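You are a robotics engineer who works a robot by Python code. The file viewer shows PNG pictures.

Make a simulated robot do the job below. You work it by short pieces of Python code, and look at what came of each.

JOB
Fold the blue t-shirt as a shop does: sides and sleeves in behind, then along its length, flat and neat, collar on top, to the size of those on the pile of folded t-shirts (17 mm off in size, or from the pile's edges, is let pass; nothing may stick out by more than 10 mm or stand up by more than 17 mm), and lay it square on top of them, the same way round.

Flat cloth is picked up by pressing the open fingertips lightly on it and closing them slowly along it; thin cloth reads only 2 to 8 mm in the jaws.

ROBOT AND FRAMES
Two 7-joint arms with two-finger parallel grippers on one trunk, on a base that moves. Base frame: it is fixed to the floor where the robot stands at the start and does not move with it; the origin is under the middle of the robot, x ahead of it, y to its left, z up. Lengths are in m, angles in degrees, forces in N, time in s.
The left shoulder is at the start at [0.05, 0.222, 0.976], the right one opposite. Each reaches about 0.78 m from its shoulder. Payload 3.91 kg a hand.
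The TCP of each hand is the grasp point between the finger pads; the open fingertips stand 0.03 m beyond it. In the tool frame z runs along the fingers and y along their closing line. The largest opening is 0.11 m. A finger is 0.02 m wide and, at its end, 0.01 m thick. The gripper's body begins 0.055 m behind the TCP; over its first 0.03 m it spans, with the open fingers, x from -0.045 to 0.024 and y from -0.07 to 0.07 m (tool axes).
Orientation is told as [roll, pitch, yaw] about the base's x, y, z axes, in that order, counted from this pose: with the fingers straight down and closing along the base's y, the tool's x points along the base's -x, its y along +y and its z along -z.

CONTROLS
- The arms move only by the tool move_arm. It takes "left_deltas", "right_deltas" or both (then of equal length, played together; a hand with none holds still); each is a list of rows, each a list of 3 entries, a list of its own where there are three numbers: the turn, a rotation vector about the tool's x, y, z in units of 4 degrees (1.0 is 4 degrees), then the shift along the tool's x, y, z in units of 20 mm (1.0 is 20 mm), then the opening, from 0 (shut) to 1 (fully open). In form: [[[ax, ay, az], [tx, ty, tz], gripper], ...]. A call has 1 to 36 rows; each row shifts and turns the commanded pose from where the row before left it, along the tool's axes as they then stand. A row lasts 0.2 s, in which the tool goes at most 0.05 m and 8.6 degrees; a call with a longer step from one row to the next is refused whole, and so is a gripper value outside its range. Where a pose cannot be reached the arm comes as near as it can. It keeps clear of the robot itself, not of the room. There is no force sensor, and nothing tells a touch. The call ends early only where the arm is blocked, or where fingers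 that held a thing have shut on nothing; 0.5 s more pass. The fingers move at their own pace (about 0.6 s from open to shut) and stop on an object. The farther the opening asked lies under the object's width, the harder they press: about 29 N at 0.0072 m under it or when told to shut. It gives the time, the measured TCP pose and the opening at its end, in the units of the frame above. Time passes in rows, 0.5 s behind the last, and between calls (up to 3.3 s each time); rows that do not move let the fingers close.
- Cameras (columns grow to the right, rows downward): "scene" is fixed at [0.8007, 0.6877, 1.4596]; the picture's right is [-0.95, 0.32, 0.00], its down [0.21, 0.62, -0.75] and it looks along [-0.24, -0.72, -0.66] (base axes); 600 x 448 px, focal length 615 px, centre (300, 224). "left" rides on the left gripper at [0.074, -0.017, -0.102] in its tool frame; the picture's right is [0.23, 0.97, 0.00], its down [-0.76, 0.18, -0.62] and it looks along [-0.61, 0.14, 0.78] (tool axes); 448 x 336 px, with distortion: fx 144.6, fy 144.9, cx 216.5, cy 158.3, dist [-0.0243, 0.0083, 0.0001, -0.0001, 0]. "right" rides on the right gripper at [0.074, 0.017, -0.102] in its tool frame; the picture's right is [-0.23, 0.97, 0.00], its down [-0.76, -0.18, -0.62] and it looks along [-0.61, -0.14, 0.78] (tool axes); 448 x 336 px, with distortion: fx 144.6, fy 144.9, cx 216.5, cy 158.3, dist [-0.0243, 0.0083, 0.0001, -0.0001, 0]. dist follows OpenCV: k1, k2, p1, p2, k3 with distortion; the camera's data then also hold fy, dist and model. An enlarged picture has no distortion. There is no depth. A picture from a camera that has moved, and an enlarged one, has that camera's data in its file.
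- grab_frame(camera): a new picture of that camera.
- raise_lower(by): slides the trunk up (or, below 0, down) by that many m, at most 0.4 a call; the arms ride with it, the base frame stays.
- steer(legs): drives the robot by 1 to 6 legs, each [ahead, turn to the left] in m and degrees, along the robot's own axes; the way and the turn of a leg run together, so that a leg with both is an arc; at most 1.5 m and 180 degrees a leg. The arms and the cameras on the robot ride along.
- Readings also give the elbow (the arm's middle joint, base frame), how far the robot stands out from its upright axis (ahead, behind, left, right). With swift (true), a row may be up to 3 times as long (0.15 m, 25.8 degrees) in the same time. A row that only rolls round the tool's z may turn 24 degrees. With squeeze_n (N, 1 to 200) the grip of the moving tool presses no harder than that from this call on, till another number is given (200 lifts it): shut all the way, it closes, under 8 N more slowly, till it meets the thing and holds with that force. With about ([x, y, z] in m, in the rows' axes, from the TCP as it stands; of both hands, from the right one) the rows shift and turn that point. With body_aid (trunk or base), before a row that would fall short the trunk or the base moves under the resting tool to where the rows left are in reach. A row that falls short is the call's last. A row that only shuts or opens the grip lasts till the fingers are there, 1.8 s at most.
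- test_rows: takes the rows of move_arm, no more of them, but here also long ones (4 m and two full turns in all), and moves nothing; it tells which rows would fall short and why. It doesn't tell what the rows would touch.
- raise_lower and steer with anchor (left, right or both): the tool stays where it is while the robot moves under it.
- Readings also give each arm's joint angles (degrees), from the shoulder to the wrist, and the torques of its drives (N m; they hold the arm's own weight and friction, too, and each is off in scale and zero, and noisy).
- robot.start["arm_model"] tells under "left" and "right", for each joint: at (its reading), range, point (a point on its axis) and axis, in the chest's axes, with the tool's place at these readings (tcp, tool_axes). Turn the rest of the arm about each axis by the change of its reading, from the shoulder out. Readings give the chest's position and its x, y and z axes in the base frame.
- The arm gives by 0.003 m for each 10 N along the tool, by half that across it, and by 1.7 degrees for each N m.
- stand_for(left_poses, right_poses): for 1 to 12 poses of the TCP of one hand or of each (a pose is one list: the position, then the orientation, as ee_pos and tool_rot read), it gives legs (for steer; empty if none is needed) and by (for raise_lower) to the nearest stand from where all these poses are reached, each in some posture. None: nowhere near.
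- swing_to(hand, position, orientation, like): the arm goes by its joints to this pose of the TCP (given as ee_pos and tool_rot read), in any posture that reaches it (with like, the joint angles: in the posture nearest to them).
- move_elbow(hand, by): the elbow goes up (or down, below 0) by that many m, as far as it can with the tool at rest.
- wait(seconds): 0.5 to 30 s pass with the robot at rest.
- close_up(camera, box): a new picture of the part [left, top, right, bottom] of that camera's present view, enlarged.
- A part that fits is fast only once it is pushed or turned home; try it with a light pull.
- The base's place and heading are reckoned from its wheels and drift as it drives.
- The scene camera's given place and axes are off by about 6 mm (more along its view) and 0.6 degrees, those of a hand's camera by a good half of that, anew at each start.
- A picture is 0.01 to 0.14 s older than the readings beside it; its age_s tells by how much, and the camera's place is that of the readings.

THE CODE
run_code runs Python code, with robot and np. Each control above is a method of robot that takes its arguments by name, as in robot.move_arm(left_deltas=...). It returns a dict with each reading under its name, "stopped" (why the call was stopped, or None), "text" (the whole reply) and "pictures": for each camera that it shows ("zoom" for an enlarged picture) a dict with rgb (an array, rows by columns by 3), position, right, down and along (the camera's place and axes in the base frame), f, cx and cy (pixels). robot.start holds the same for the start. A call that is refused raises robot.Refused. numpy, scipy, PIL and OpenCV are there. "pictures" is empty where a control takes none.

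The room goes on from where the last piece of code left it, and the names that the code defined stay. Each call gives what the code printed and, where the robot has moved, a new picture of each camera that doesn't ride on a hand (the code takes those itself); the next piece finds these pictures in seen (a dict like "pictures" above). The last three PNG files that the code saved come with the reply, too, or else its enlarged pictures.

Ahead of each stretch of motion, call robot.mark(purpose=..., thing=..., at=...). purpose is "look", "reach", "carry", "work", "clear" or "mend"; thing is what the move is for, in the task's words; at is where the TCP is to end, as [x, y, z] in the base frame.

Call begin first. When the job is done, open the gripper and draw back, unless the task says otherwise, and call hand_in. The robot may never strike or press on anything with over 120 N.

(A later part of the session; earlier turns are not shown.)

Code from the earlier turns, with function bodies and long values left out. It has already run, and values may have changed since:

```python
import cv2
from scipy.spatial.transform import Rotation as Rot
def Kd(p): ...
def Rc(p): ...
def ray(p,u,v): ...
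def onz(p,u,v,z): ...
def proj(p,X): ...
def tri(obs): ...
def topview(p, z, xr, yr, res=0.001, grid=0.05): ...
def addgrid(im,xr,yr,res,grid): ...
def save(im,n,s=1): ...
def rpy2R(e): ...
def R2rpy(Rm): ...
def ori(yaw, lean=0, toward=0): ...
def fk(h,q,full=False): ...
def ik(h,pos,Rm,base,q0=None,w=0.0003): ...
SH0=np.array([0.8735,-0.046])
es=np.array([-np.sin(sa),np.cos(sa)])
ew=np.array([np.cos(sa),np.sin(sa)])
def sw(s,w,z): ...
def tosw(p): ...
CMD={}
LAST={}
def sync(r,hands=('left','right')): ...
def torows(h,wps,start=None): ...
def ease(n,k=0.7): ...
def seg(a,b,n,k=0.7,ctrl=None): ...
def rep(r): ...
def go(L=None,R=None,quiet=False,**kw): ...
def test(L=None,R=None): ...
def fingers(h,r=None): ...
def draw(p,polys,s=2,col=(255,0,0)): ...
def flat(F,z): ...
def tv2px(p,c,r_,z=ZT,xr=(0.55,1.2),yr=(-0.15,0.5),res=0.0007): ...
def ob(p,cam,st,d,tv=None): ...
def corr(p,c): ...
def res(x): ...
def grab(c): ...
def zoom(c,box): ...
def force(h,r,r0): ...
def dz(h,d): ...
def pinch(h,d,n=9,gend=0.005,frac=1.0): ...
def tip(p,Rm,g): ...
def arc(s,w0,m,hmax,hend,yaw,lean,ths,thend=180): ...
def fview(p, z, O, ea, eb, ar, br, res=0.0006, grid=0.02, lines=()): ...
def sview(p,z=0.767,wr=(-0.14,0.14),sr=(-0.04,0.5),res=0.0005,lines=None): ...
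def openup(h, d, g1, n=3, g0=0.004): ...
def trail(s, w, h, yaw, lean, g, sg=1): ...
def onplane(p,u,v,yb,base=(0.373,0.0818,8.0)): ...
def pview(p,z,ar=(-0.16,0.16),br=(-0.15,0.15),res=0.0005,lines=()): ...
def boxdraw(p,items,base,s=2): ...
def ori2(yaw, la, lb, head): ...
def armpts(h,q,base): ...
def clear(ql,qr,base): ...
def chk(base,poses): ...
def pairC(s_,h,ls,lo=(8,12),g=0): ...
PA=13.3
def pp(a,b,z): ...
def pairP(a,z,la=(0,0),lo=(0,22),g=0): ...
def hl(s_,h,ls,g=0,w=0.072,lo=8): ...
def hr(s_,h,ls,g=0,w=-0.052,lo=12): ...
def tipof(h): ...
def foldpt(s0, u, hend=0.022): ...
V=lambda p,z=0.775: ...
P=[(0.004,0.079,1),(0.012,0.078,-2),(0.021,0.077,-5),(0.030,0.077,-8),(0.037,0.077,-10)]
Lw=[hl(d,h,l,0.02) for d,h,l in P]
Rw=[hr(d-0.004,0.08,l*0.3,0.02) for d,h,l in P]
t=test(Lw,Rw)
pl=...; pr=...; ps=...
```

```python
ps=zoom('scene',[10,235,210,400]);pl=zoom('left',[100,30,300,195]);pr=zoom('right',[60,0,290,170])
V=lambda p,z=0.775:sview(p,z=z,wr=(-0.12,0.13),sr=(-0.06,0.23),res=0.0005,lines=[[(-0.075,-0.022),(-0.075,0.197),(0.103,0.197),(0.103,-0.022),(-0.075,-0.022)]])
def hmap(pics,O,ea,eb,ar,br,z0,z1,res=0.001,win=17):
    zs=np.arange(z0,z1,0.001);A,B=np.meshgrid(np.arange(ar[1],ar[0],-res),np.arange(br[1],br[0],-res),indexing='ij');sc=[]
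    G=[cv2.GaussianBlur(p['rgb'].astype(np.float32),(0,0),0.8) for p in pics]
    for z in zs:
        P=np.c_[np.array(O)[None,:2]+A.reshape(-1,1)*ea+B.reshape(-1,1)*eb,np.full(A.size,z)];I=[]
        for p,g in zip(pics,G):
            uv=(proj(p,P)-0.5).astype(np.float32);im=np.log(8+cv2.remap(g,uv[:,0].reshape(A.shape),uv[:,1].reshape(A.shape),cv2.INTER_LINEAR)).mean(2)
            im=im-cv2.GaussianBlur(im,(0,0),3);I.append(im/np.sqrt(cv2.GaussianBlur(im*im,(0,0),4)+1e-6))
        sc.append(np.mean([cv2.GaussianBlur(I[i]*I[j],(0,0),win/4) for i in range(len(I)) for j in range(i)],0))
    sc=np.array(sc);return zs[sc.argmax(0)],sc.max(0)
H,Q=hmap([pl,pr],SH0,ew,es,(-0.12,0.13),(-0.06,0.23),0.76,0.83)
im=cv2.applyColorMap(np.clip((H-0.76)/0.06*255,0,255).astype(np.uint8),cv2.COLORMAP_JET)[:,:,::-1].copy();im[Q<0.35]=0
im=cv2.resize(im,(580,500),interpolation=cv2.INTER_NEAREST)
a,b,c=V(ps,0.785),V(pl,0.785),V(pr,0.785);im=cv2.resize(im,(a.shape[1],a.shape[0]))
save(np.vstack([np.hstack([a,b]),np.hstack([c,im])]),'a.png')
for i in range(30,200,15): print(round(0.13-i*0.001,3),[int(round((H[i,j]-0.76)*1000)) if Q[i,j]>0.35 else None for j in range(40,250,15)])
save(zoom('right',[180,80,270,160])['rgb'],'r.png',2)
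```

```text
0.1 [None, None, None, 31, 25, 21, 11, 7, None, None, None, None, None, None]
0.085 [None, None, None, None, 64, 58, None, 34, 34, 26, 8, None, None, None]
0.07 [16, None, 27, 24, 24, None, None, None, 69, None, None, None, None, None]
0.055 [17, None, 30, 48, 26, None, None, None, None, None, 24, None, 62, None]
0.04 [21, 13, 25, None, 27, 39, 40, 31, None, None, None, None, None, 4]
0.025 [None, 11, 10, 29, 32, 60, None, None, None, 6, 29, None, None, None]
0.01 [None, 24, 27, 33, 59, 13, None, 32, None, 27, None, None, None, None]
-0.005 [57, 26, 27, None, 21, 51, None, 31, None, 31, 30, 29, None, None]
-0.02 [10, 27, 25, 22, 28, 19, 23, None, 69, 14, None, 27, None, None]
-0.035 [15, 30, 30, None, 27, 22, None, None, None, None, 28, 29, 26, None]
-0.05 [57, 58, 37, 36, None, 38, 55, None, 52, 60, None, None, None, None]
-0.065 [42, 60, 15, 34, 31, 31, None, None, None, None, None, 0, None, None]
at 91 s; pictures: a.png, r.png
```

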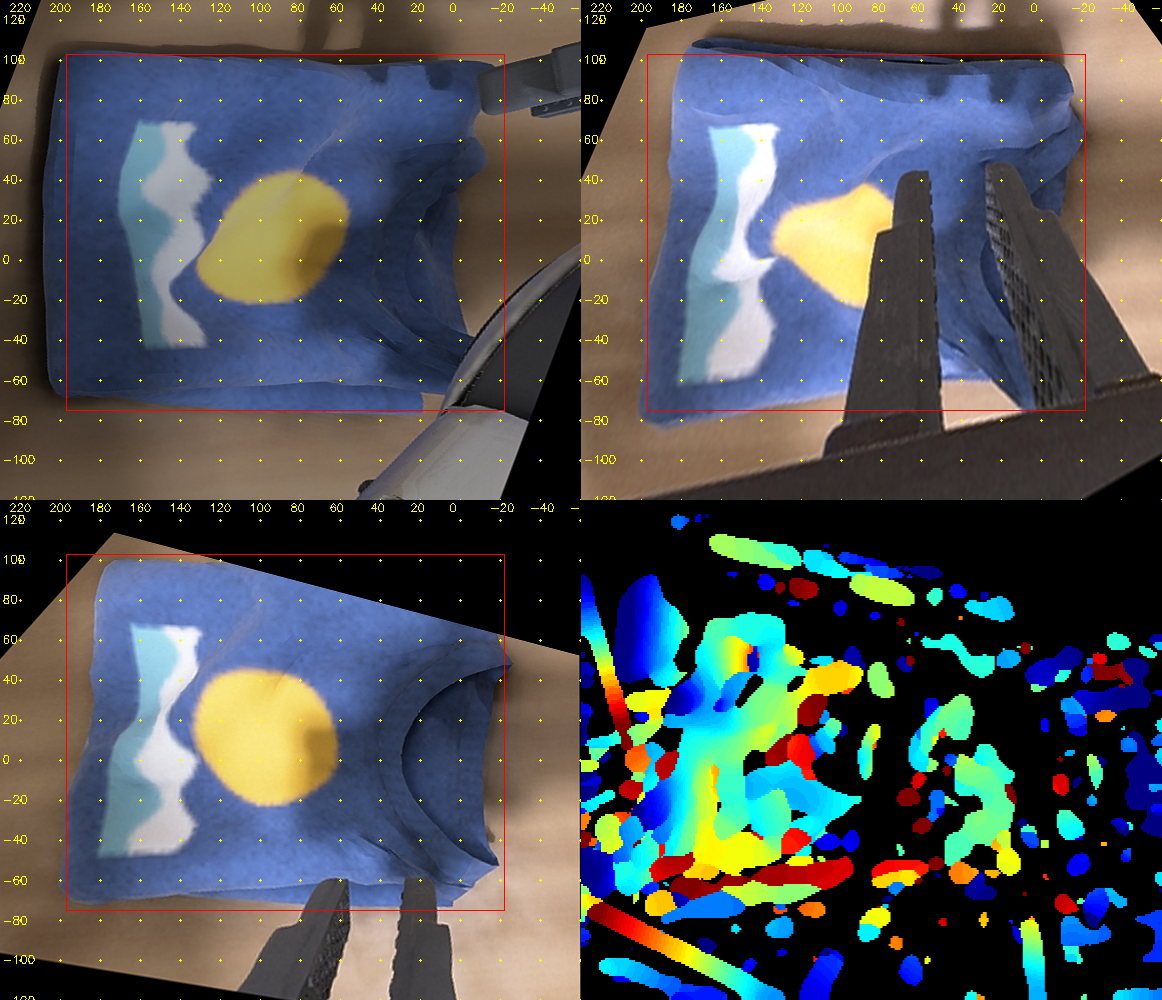

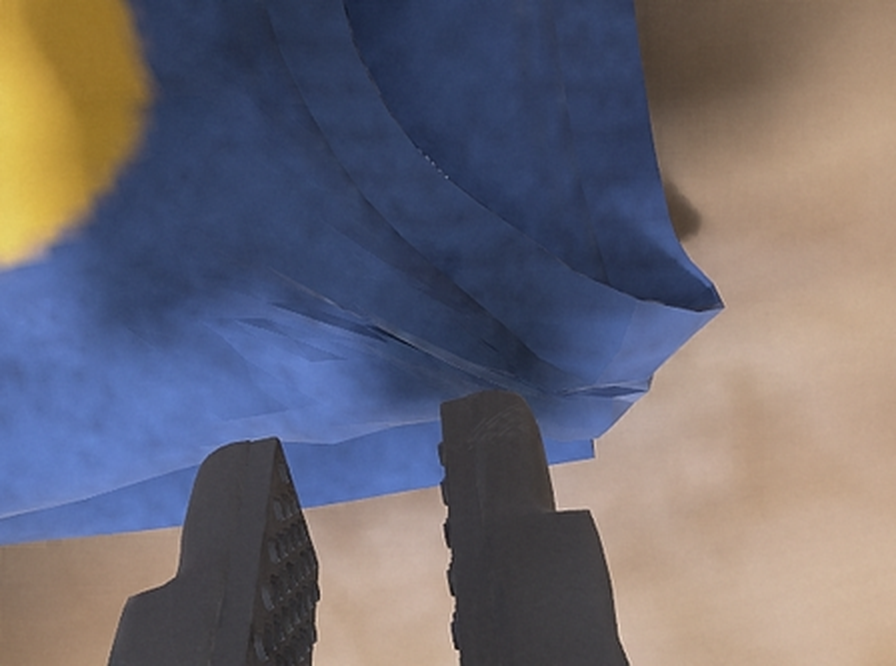

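```python
def side(h,P,head,lo,lf,g):
    # P: tip of the inner finger (inner face); head: base direction in which the collar points;
    # lo: lean outward, lf: lean toward the fold end
    sg=1 if h=='left' else -1
    Rm=ori(head+(180 if h=='left' else 0))
    a=np.radians(head); d=np.array([np.cos(a),np.sin(a),0]); n=np.array([-np.sin(a),np.cos(a),0])*sg
    Rm=Rot.from_rotvec(np.cross([0,0,1],-d)*np.radians(lf)).as_matrix()@Rot.from_rotvec(np.cross([0,0,1],n)*np.radians(lo)).as_matrix()@Rm
    y=Rm[:,1]*np.sign(Rm[:,1]@n)
    return (np.array(P)+y*max(g,0.010)/2-0.03*Rm[:,2],Rm,g)
HD=-87.8; SG=0.032; WL,WR=0.060,-0.036; TB=0.7607
def chk2(base,poses,ql,qr):
    for n,a,b in poses:
        ql,el,e1=ik('left',a[0],a[1],base,ql,w=0.001);qr,er,e2=ik('right',b[0],b[1],base,qr,w=0.001)
        print(f'{n:8s}',ql,el,qr,er,'clear',clear(ql,qr,base),e1,e2)
def two(c,head,lo,lf,g,half=0.048):
    a=np.radians(head); n=np.array([-np.sin(a),np.cos(a),0])
    return side('left',np.array(c)+n*half,head,lo,lf,g),side('right',np.array(c)-n*half,head,lo,lf,g)
wc=(WL+WR)/2
q0l=np.array([115,10,-115,70,-60,85,-20.]);q0r=np.array([110,30,-100,120,-80,85,0.])
for cz in (0.977,1.05):
    print('table',cz);chk2((0.492,0.0985,-3.4,cz),[('open',*two(sw(SG,wc,TB+0.01),HD,10,15,0.047)),('shut',*two(sw(SG,wc,TB+0.01),HD,18,15,0)),('up',*two(sw(0.13,wc,0.90),HD,18,30,0)),('hang',*two(sw(0.19,wc,1.0),HD,18,40,0)),('turn',*two(sw(0.2,wc,1.03),HD+60,18,40,0))],q0l,q0r)
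for base in [(0.492,0.0985,36,1.0),(0.492,0.0985,28,1.0),(0.492,0.0985,20,1.0)]:
    print(base);chk2(base,[('hang',*two(pp(-0.13,0.002,1.0),PA,18,40,0)),('mid',*two(pp(-0.03,0.002,0.90),PA,18,32,0)),('end',*two(pp(0.06,0.002,0.803),PA,18,25,0)),('open',*two(pp(0.06,0.002,0.803),PA,12,25,0.045))],np.array([130,30,-125,70,-55,85,0.]),np.array([110,-5,-95,65,-65,70,-100.]))
```

```text
table 0.977
open     [ 100.    2. -107.   66.  -57.   70.  -30.] 0.0 [ 109.   22. -107.  128.  -90.   88.    6.] 0.0 clear 0.048 [0.848 0.292 1.025] [ 0.792 -0.237  1.063]
shut     [  98.    1. -105.   61.  -52.   77.  -33.] 0.0 [ 110.   22. -109.  130.  -98.   87.    9.] 0.0 clear 0.044 [0.85  0.286 1.012] [ 0.791 -0.235  1.068]
up       [106.  28. -95.  81. -45.  80. -37.] 0.0 [122.  -4. -94. 103. -75. 109.   1.] 0.0 clear 0.048 [0.824 0.422 1.051] [ 0.782 -0.099  1.132]
hang     [111.  38. -88.  79. -37.  88. -41.] 0.0 [ 144.  -22. -101.   74.  -60.  114.  -21.] 0.0 clear 0.048 [0.795 0.47  1.066] [ 0.698 -0.008  1.192]
turn     [128.  61. -89. 118. -65.  68.  32.] 0.0 [140.  12. -87. 112. -83.  90. -61.] 0.0 clear 0.045 [0.696 0.561 1.077] [ 0.715 -0.178  1.204]
table 1.05
open     [  93.    1. -111.   63.  -61.   64.  -32.] 0.0 [  99.   20. -115.  126. -103.   84.   10.] 0.0 clear 0.057 [0.852 0.285 1.058] [ 0.807 -0.226  1.089]
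shut     [  90.   -0. -108.   59.  -56.   71.  -36.] 0.0 [ 100.   19. -117.  128. -111.   85.   14.] 0.0 clear 0.047 [0.851 0.279 1.045] [ 0.808 -0.223  1.091]
up       [ 99.  29. -98.  85. -50.  72. -40.] 0.0 [111.  -6. -99. 106. -84. 107.   7.] 0.0 clear 0.044 [0.829 0.427 1.091] [ 0.807 -0.091  1.152]
hang     [104.  41. -90.  87. -41.  81. -45.] 0.0 [129. -22. -98.  81. -69. 114.  -9.] 0.0 clear 0.042 [0.795 0.485 1.107] [ 0.745 -0.009  1.219]
turn     [116.  66. -88. 127. -75.  62.  35.] 0.0 [129.  10. -88. 121. -94.  91. -51.] 0.0 clear 0.046 [0.695 0.574 1.112] [ 0.757 -0.17   1.237]
(0.492, 0.0985, 36, 1.0)
hang     [ 137.   66. -119.   99.  -55.   61.   -1.] 0.0 [ 134.  -11. -103.   81.  -87.   75.  -71.] 0.0 clear 0.047 [0.328 0.581 1.093] [0.787 0.135 1.197]
mid      [ 117.   46. -118.   78.  -51.   55.   -8.] 0.0 [ 118.   -6. -111.   74.  -92.   63.  -79.] 0.0 clear 0.042 [0.445 0.589 1.09 ] [0.846 0.144 1.13 ]
end      [  96.   20. -113.   34.  -44.   64.  -23.] 0.0 [ 100.   -7. -113.   50.  -89.   56. -100.] 0.0 clear 0.043 [0.582 0.545 1.02 ] [0.866 0.163 1.041]
open     [  97.   21. -117.   37.  -48.   60.  -19.] 0.0 [ 100.   -8. -114.   48.  -88.   61. -100.] 0.0 clear 0.061 [0.579 0.546 1.028] [0.86  0.168 1.044]
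(0.492, 0.0985, 28, 1.0)
hang     [ 142.   80. -117.  105.  -64.   69.    5.] 0.0 [ 134.  -19. -100.   74.  -86.   72.  -76.] 0.0 clear 0.047 [0.34  0.598 1.05 ] [0.762 0.123 1.188]
mid      [ 121.   61. -119.   87.  -59.   57.   -3.] 0.0 [ 116.  -17. -109.   63.  -89.   62.  -87.] 0.0 clear 0.044 [0.441 0.607 1.074] [0.816 0.137 1.117]
end      [ 100.   38. -114.   53.  -50.   59.  -15.] 0.0 [  90.  -22.  -94.   29. -102.   62. -114.] 0.0004 clear 0.043 [0.567 0.582 1.033] [0.816 0.167 1.   ]
open     [ 102.   38. -118.   55.  -55.   56.  -11.] 0.0 [  89.  -22.  -90.   30. -109.   68. -113.] 0.0032 clear 0.056 [0.566 0.581 1.041] [0.816 0.167 0.996]
(0.492, 0.0985, 20, 1.0)
hang     [ 144.   93. -109.  110.  -70.   81.    9.] 0.0 [127. -22. -90.  73. -96.  74. -80.] 0.0158 clear 0.057 [0.367 0.607 0.998] [0.773 0.103 1.16 ]
mid      [ 125.   76. -117.   94.  -67.   62.    2.] 0.0 [ 103.  -22.  -90.   58. -109.   70.  -94.] 0.0116 clear 0.056 [0.441 0.619 1.044] [0.817 0.119 1.058]
end      [ 103.   54. -114.   65.  -56.   57.  -10.] 0.0 [  88.  -22.  -90.   40. -110.   57. -111.] 0.0338 clear 0.075 [0.56  0.605 1.034] [0.823 0.121 0.989]
open     [ 105.   54. -117.   66.  -62.   55.   -5.] 0.0 [  88.  -22.  -90.   40. -112.   63. -110.] 0.0361 clear 0.095 [0.559 0.604 1.04 ] [0.823 0.121 0.991]
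at 91 s; pictures: none, as the robot has not moved
```

```python
robot.mark(purpose="reach",thing="sides of the folded blue t-shirt",at=sw(0.04,0.087,0.795).tolist())
hL=side('left',sw(SG,WL,TB+0.062),HD,10,15,0.047);hR=side('right',sw(SG,WR,TB+0.062),HD,10,15,0.049)
Lw=seg(CMD['left'],hL,14,k=0.3,ctrl=hL[0]+[0.008,0,0.03]);Rw=seg(CMD['right'],hR,14,k=0.3,ctrl=hR[0]+[-0.008,0,0.03])
t=test(Lw,Rw)
ql=np.array(LAST['r']['left_joint angles']);qr=np.array(LAST['r']['right_joint angles']);base=(0.492,0.0985,-3.4,0.978);cl=[]
for a,b in zip(Lw,Rw):
    ql,_,_=ik('left',a[0],a[1],base,ql,w=0.001);qr,_,_=ik('right',b[0],b[1],base,qr,w=0.001);cl.append(clear(ql,qr,base))
print(cl)
if 'every row is in reach' in t['text'] and min(cl)>0.015:
    r=go(Lw,Rw)
    pl=zoom('left',[110,30,330,195]);pr=zoom('right',[110,0,350,190]);ps=zoom('scene',[0,220,240,400])
    save(draw(pl,flat(fingers('left'),0.768)),'l.png');save(draw(pr,flat(fingers('right'),0.768)),'r.png');save(ps['rgb'],'c.png',1.5)
```

```text
every row is in reach
[np.float64(0.027), np.float64(0.03), np.float64(0.033), np.float64(0.032), np.float64(0.041), np.float64(0.047), np.float64(0.054), np.float64(0.057), np.float64(0.059), np.float64(0.055), np.float64(0.055), np.float64(0.057), np.float64(0.048), np.float64(0.051)]
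left [0.9608, -0.0038, 0.8478] [9.9, 15.1, 92.1] gap 0.0475 err mm [0.5 0.2 0.5] 
    q [102.0, 2.5, -99.6, 64.2, -59.7, 78.0, -27.8] tq [19.9, 0.76, 6.48, -1.15, 0.53, -0.1, -0.01] elb [0.846, 0.295, 1.037]
right [0.8071, -0.0099, 0.8471] [10.0, -15.0, -87.9] gap 0.0494 err mm [ 0.4  0.1 -0. ] 
    q [106.0, 25.2, -93.7, 127.1, -85.2, 99.7, 3.8] tq [11.97, -0.5, 5.11, -0.64, -0.17, 0.21, 0.04] elb [0.791, -0.25, 1.054]
t 93.9 base [0.4953, 0.1023, -3.4] chest [0.492, 0.0985, 0.9783]
at 94 s; pictures: scene, l.png, r.png, c.png
```

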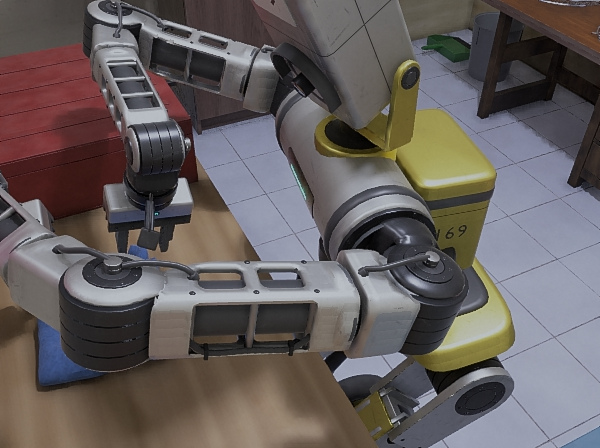

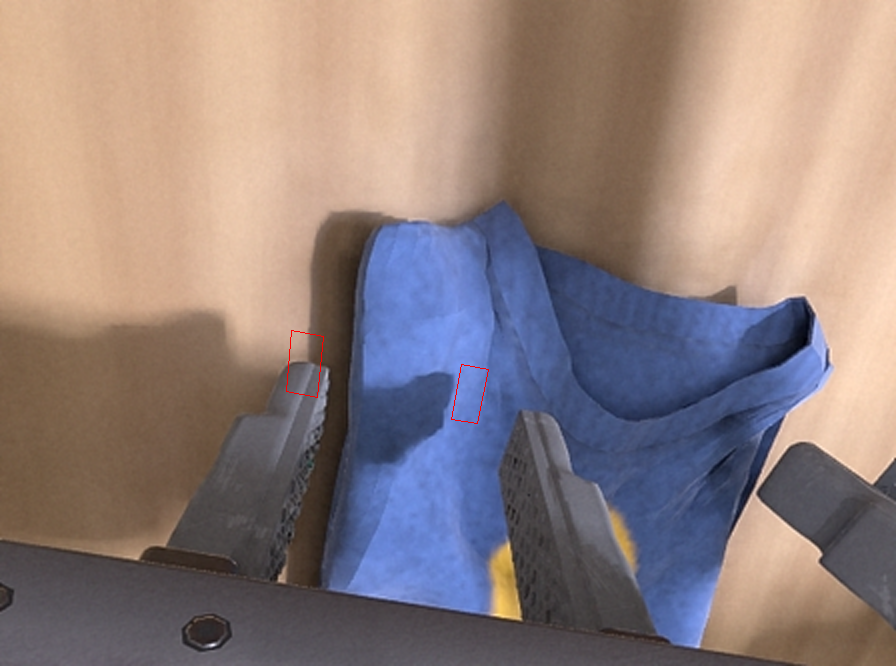

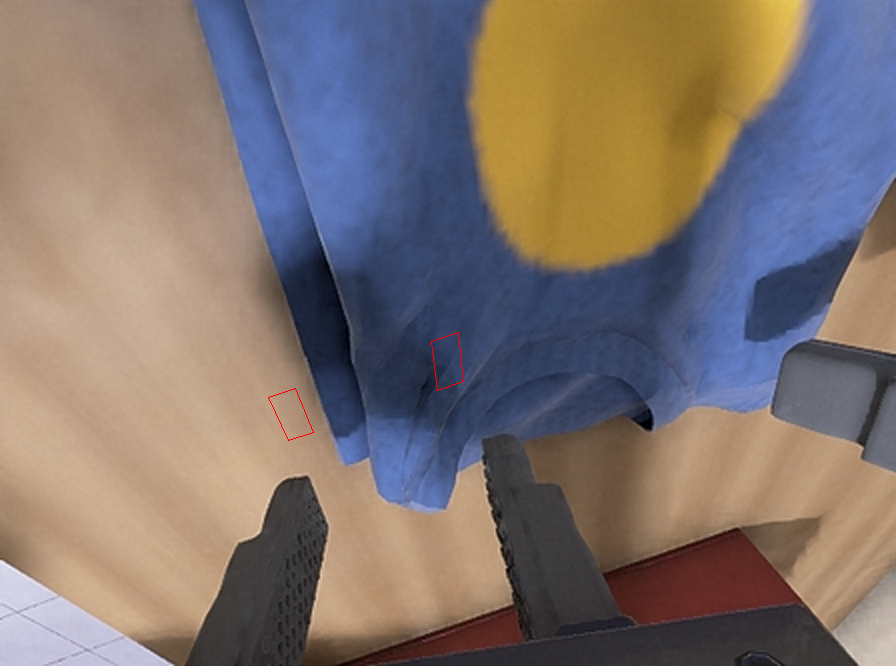

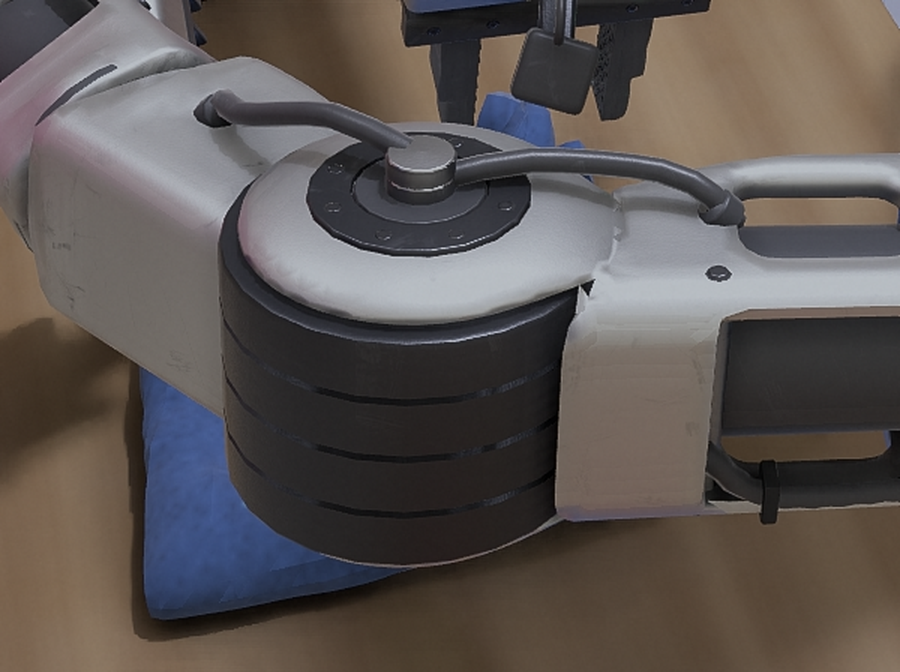

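```python
SG=0.036;WR=-0.032
hs=(0.05,0.036,0.024,0.016,0.012,0.0095)
Lw=[side('left',sw(SG,WL,TB+h),HD,9.5,15,0.047) for h in hs];Rw=[side('right',sw(SG,WR,TB+h),HD,8.5,15,0.053) for h in hs]
r=go(Lw,Rw)
pl=zoom('left',[130,60,310,195]);pr=zoom('right',[130,50,310,185])
save(pl['rgb'],'l.png',2);save(pr['rgb'],'r.png',2)
```

```text
left [0.9599, 0.0, 0.7968] [9.4, 15.2, 92.1] gap 0.0475 err mm [-0.  -0.   1.8] 
    q [97.3, 3.7, -102.2, 66.9, -63.2, 72.5, -27.7] tq [18.3, 0.92, 5.75, -0.34, 0.28, -0.2, -0.05] elb [0.85, 0.301, 1.012]
right [0.8091, -0.0055, 0.796] [8.5, -15.0, -87.6] gap 0.0532 err mm [-0.2  0.3  0.9] 
    q [99.9, 23.6, -99.2, 126.2, -92.6, 96.2, 5.0] tq [11.93, -0.83, 4.75, 0.0, -0.08, 0.04, -0.01] elb [0.801, -0.242, 1.024]
t 95.3 base [0.4953, 0.1023, -3.4] chest [0.4918, 0.0986, 0.9784]
at 95 s; pictures: scene, l.png, r.png
```

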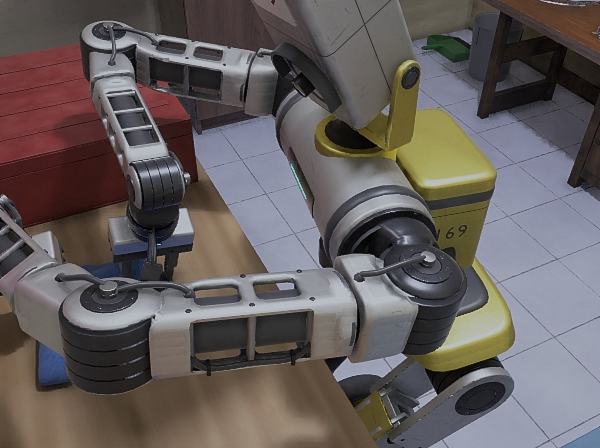

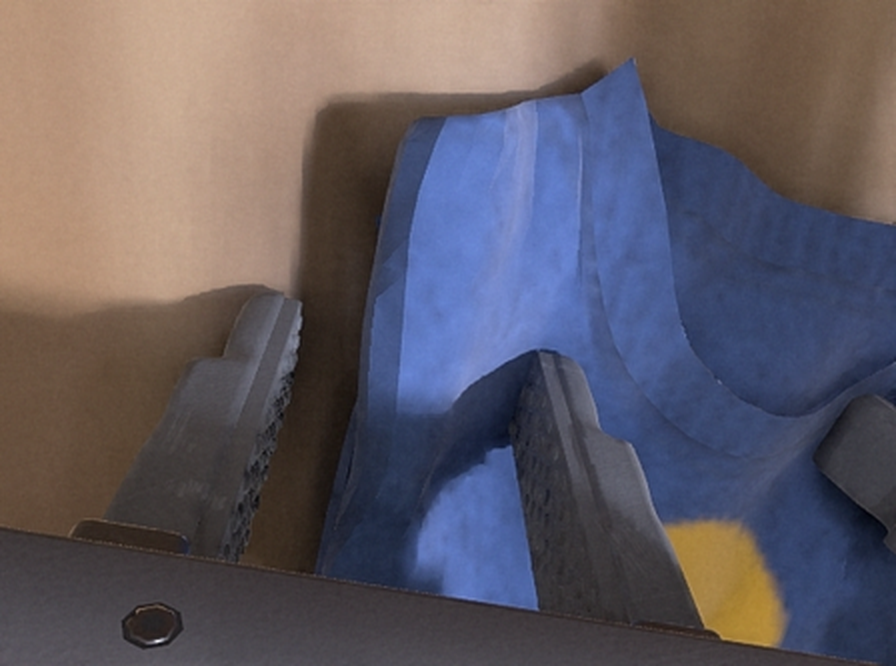

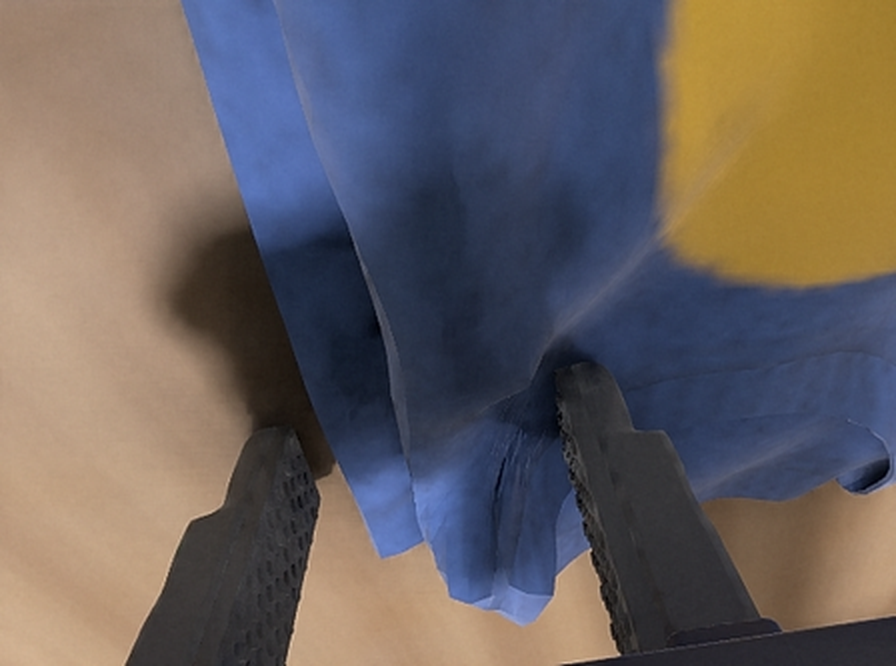

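```python
robot.mark(purpose="carry",thing="folded blue t-shirt",at=pp(0.05,0.06,0.83).tolist())
def closing(h,w,g0,l0,n=11):
    out=[]
    for i in range(1,n+1):
        g=g0*(1-i/n); lo=min(18,max(l0,np.degrees(np.arcsin(min(1,0.0075/max(g,1e-3))))))
        out.append(side(h,sw(SG,w,TB+0.0095),HD,lo,15,g))
    return out+[out[-1]]*2
r=go(closing('left',WL,0.047,9.5),closing('right',WR,0.053,8.5))
pl=zoom('left',[130,50,330,195]);pr=zoom('right',[130,40,330,185])
save(pl['rgb'],'l.png',2);save(pr['rgb'],'r.png',2)
```

```text
left [0.9459, 0.0001, 0.7982] [18.3, 15.1, 92.4] gap 0.0059 err mm [0.1 0.3 1.9] 
    q [94.9, 2.1, -99.7, 61.5, -57.7, 79.6, -31.7] tq [18.37, 0.11, 5.34, -0.56, 0.15, -0.27, 0.01] elb [0.851, 0.293, 0.999]
right [0.8252, -0.0044, 0.7971] [18.1, -14.9, -87.9] gap 0.0097 err mm [-0.7  0.4  0.8] 
    q [102.2, 23.1, -102.1, 129.1, -101.3, 94.7, 7.7] tq [11.54, -0.34, 4.33, -0.24, -0.13, 0.07, -0.04] elb [0.8, -0.24, 1.033]
t 98.7 base [0.4953, 0.1023, -3.4] chest [0.4916, 0.0987, 0.9773]
at 99 s; pictures: scene, l.png, r.png
```

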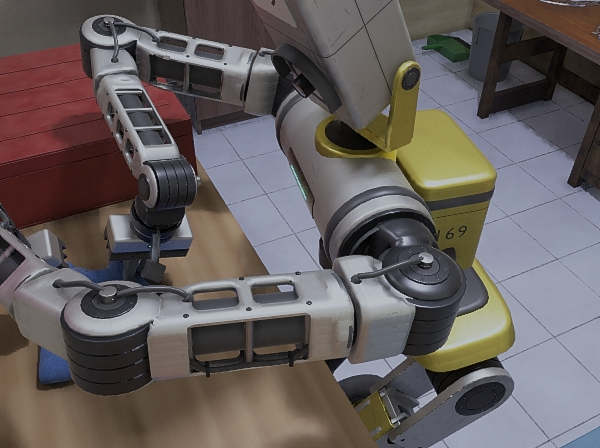

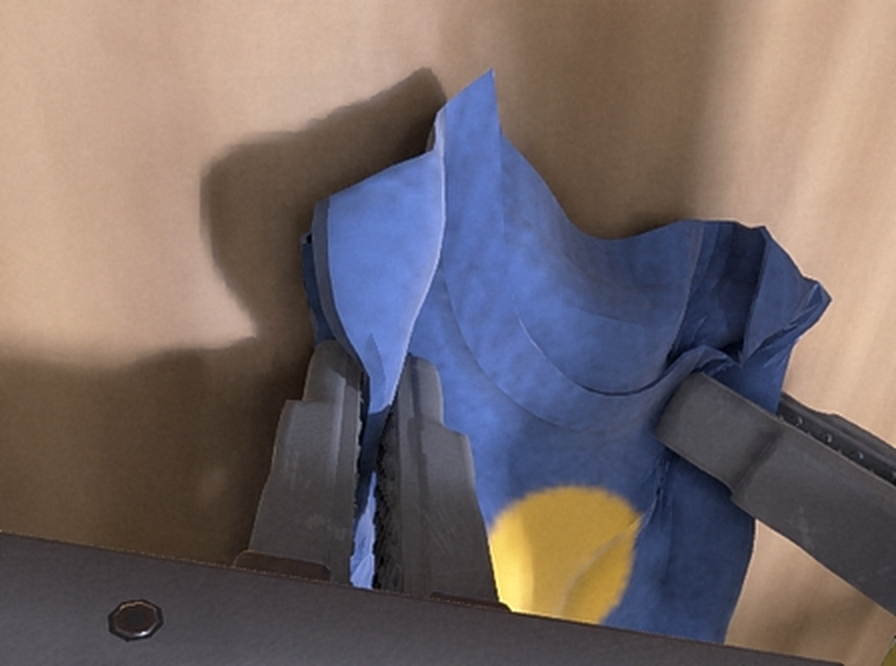

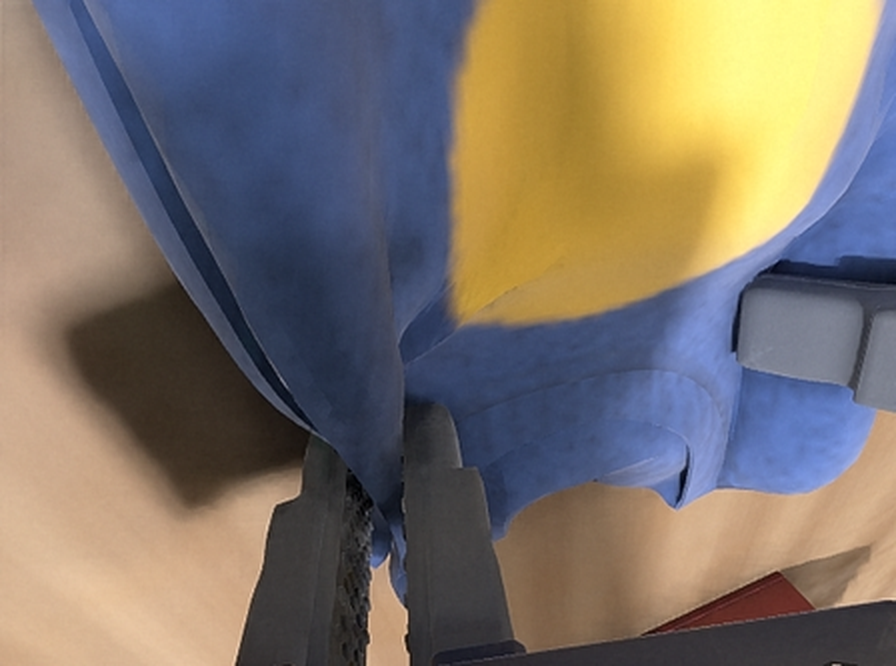

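```python
wc=(WL+WR)/2; HALF=(WL-WR)/2
def both(lst):
    W=[two(c,hd,lo,lf,0,HALF) for c,hd,lo,lf in lst]; return [w[0] for w in W],[w[1] for w in W]
Lw,Rw=both([(sw(s_,wc,TB+h),HD,18,lf) for s_,h,lf in [(0.036,0.016,15),(0.038,0.028,17),(0.042,0.043,20),(0.048,0.058,23),(0.054,0.07,26)]])
r=go(Lw,Rw)
pl=zoom('left',[110,30,350,200]);pr=zoom('right',[80,0,350,190]);ps=zoom('scene',[0,220,240,400])
save(pl['rgb'],'l.png',2);save(pr['rgb'],'r.png',2);save(ps['rgb'],'c.png',1.5)
```

```text
left [0.9453, 0.0224, 0.8557] [18.2, 25.8, 92.4] gap 0.0057 err mm [ 0.4 -0.2  0.7] 
    q [97.2, 13.0, -93.5, 72.1, -54.6, 76.5, -33.0] tq [21.16, 0.89, 7.28, -0.37, 0.69, -0.21, -0.01] elb [0.849, 0.349, 1.014]
right [0.8248, 0.018, 0.8556] [18.0, -25.7, -87.9] gap 0.0095 err mm [-0.2 -0.   0.6] 
    q [115.7, 11.2, -102.5, 120.9, -85.4, 99.3, 5.6] tq [11.84, 1.83, 4.99, -0.84, -0.24, 0.25, -0.02] elb [0.795, -0.18, 1.103]
t 103.7 base [0.4953, 0.1023, -3.4] chest [0.4921, 0.0983, 0.9786]
at 104 s; pictures: scene, l.png, r.png, c.png
```

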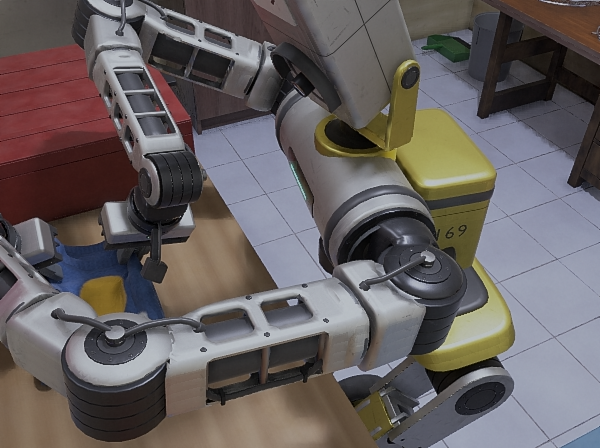

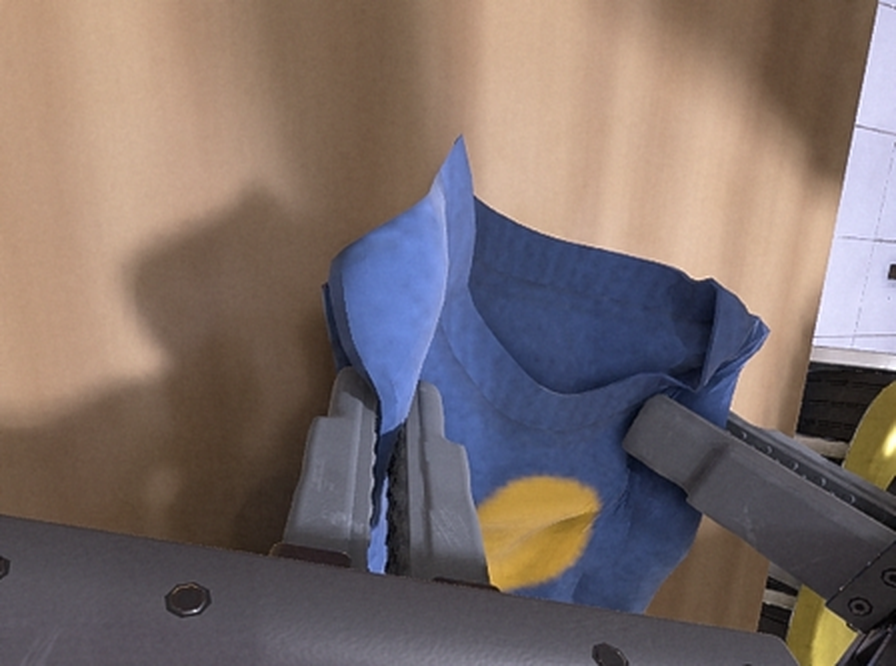

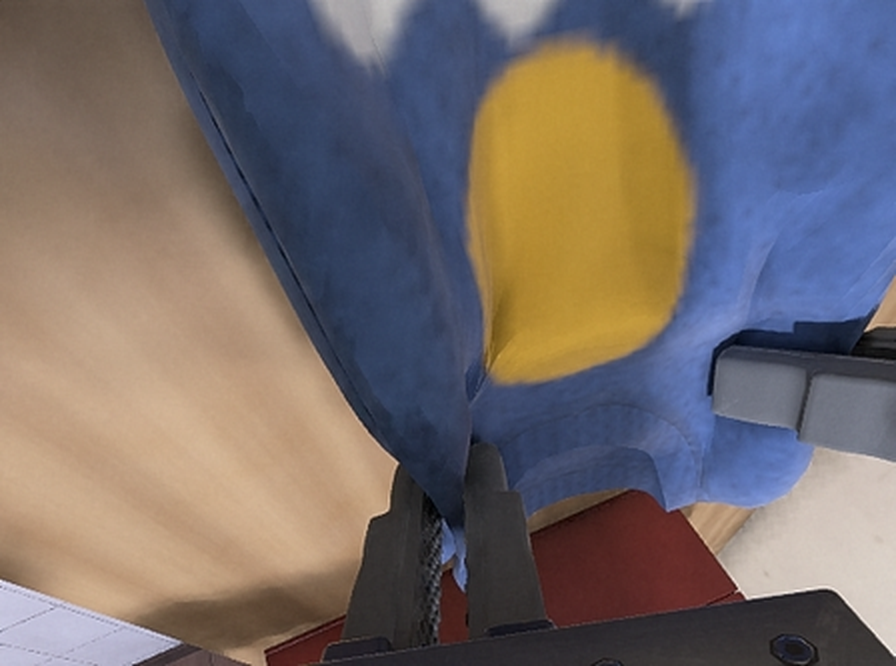

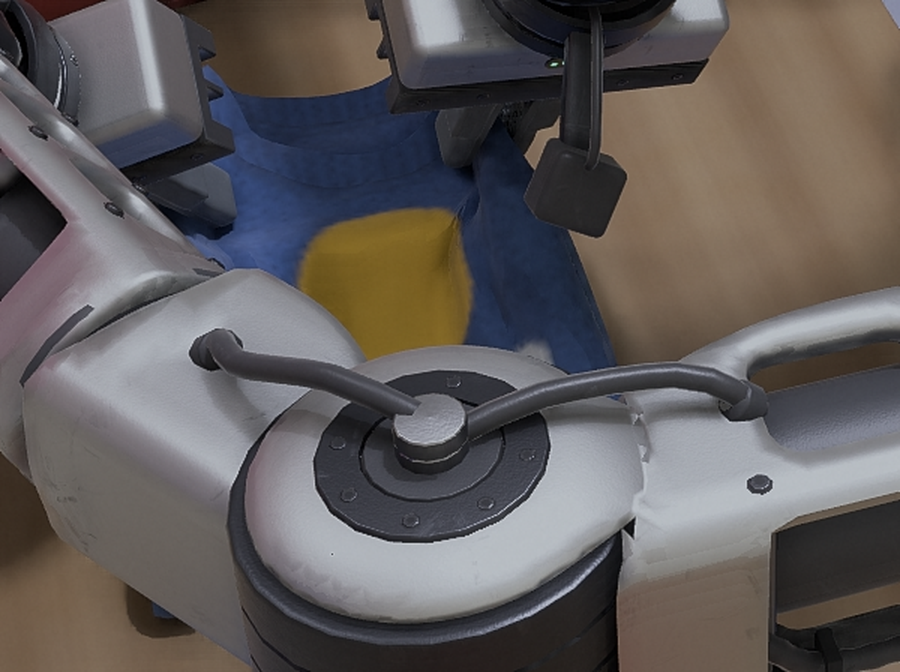

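```python
TURN=37.4
def rotb(p,deg,c=(0.492,0.0985)):
    a=np.radians(deg);d=np.array(p[:2])-c;return np.r_[c[0]+d[0]*np.cos(a)-d[1]*np.sin(a),c[1]+d[0]*np.sin(a)+d[1]*np.cos(a),p[2]]
cE=rotb(pp(-0.15,0.004,TB+0.235),-TURN);print(cE)
lst=[(sw(s_,wc,TB+h),HD,18,lf) for s_,h,lf in [(0.062,0.085,28),(0.075,0.105,30),(0.092,0.128,32),(0.110,0.152,33),(0.127,0.177,34),(0.141,0.200,35)]]
c0=lst[-1][0]
for t in ease(15,0.45):
    ctrl=c0+np.array([0.0,0.04,0.07]); c=(1-t)**2*c0+2*t*(1-t)*ctrl+t*t*cE
    lst.append((c,HD+(PA-TURN-HD)*t,18,35+5*t))
Lw,Rw=both(lst)
t=test(Lw,Rw)
if 'every row is in reach' in t['text']:
    r=go(Lw,Rw)
    save(grab('left')['rgb'],'l.png',2);save(grab('right')['rgb'],'r.png',2)
```

```text
[0.958  0.2946 0.9957]
every row is in reach
left [0.9669, 0.3564, 1.0164] [18.1, 39.8, 156.2] gap 0.0057 err mm [ 0.2 -0.1  0. ] 
    q [119.5, 73.0, -90.9, 101.8, -63.8, 73.1, 5.5] tq [11.86, -3.17, 7.09, -0.8, 0.12, -0.57, 0.01] elb [0.662, 0.591, 1.03]
right [0.9181, 0.2467, 1.0171] [18.1, -39.8, -24.0] gap 0.0084 err mm [ 0.4 -0.2  0.7] 
    q [132.0, -14.3, -95.3, 77.3, -89.8, 80.7, -72.5] tq [11.78, 8.92, 4.44, -2.34, -0.56, -0.09, -0.05] elb [0.746, -0.045, 1.166]
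t 108.4 base [0.4953, 0.1023, -3.4] chest [0.4921, 0.0984, 0.9779]
at 109 s; pictures: scene, l.png, r.png
```

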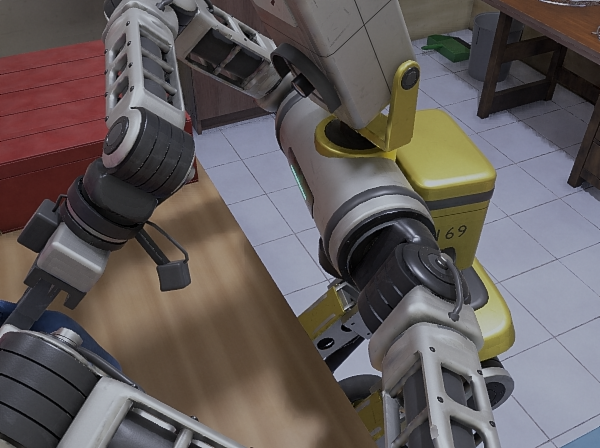

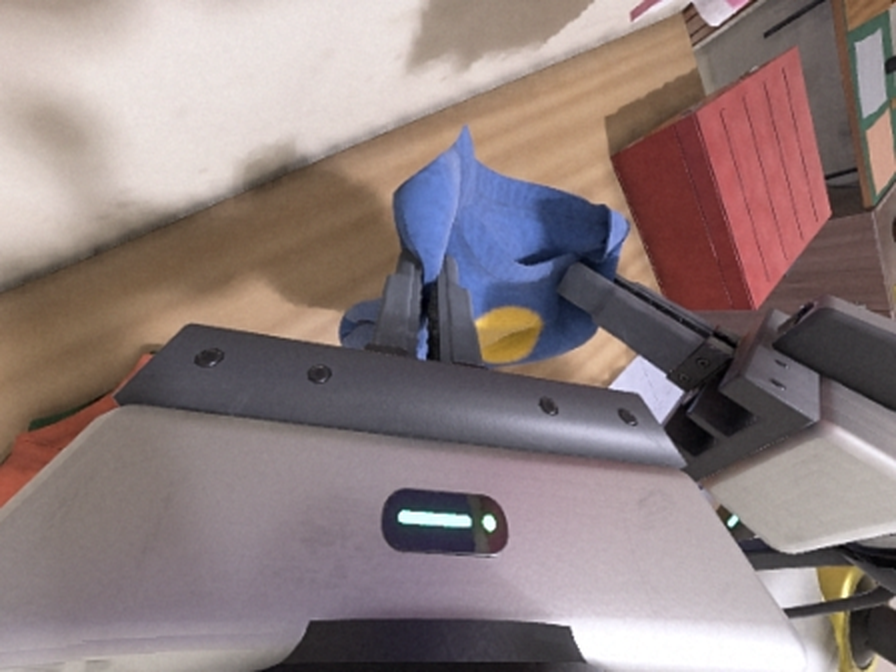

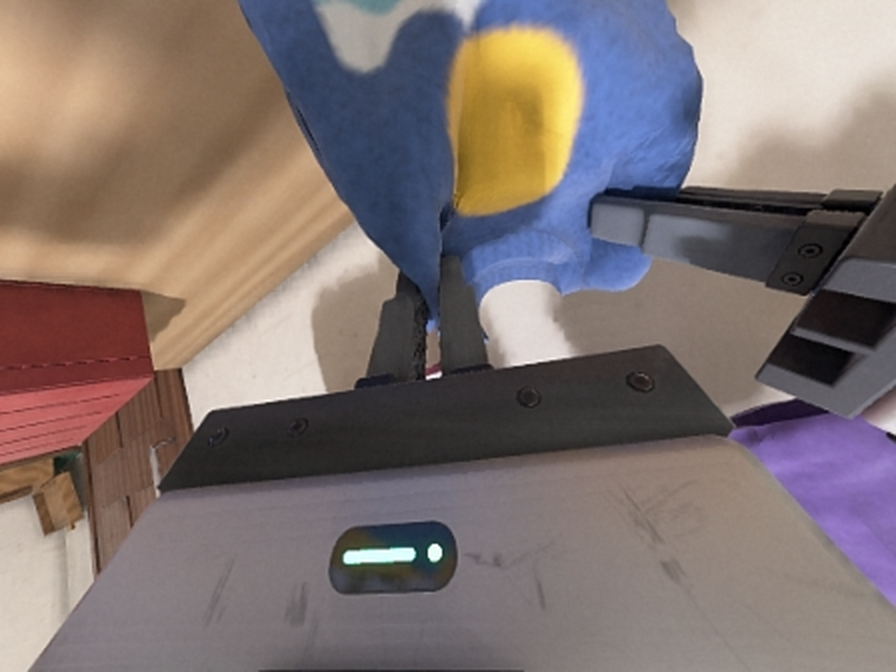

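```python
pr=grab('right');nw=np.array([np.cos(np.radians(8)),np.sin(np.radians(8)),0]);tw=np.array([-nw[1],nw[0],0])
for u,v in [(367,214),(390,203),(410,199),(446,218),(446,298),(400,245)]:
    o,d=ray(pr,u,v);print(d.round(2),'back wall',(o+d*(1.181-o@nw)/(d@nw)).round(3),'left wall',(o+d*(0.70-o@tw)/(d@tw)).round(3))
save(zoom('right',[330,150,448,336])['rgb'],'r.png',2);save(zoom('left',[0,130,240,280])['rgb'],'l.png',2)
```

```text
[0.89 0.29 0.35] back wall [1.138 0.392 1.178] left wall [3.673 1.223 2.18 ]
[0.87 0.38 0.32] back wall [1.133 0.426 1.169] left wall [2.608 1.073 1.721]
[0.84 0.43 0.32] back wall [1.129 0.45  1.17 ] left wall [2.241 1.022 1.592]
[0.8  0.46 0.39] back wall [1.127 0.469 1.204] left wall [2.034 0.993 1.648]
[0.75 0.3  0.59] back wall [1.134 0.416 1.305] left wall [2.843 1.106 2.641]
[0.83 0.31 0.47] back wall [1.135 0.407 1.233] left wall [3.079 1.14  2.327]
at 110 s; pictures: r.png, l.png
```

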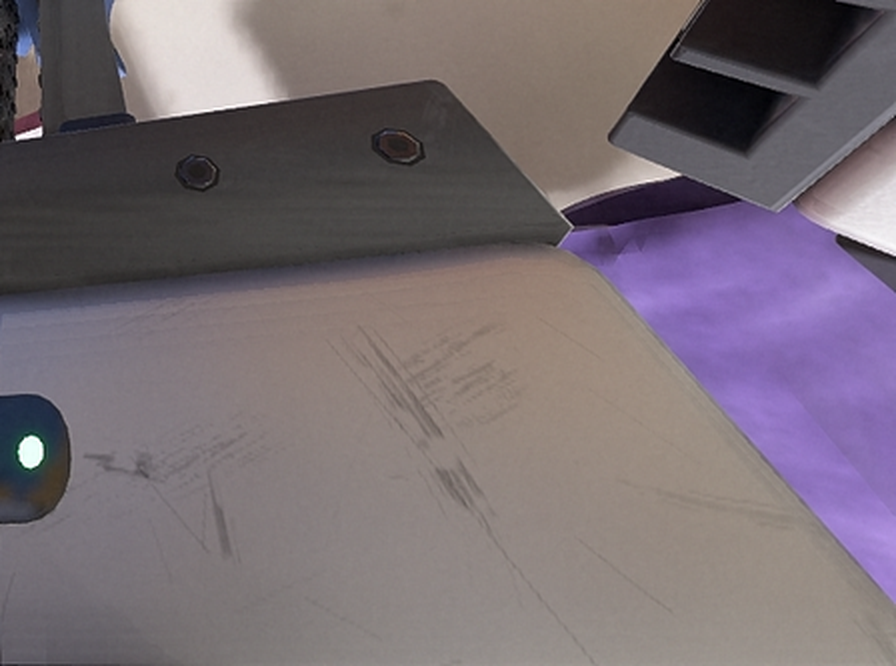

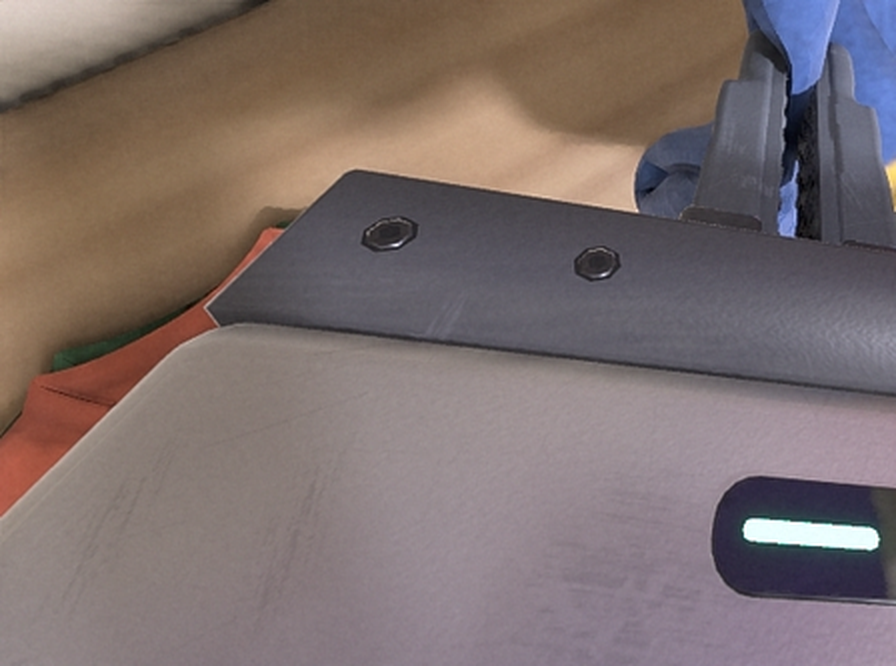

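```python
r=robot.steer(legs=[[0,TURN]]);sync(r);rep(r)
save(grab('left')['rgb'],'l.png',2);save(grab('right')['rgb'],'r.png',2)
```

```text
STOPPED stopped in leg 1: the robot was blocked (the scanner: something stands in the base's way); the commanded pose is now the measured one
left [0.8369, 0.5151, 1.0167] [18.1, 39.8, 177.9] gap 0.0057 err mm [0. 0. 0.] 
    q [119.5, 72.9, -90.8, 101.6, -63.8, 73.1, 5.4] tq [12.11, -3.41, 7.25, -1.12, 0.23, -0.64, 0.08] elb [0.467, 0.619, 1.03]
right [0.832, 0.3946, 1.0168] [18.1, -39.8, -2.2] gap 0.0084 err mm [0. 0. 0.] 
    q [132.0, -14.2, -95.3, 77.4, -89.8, 80.7, -72.4] tq [11.83, 8.46, 4.36, -2.63, -0.54, 0.02, -0.12] elb [0.782, 0.06, 1.166]
t 115.2 base [0.4948, 0.0995, 18.6] chest [0.4921, 0.0985, 0.9779]
at 116 s; pictures: scene, l.png, r.png
```

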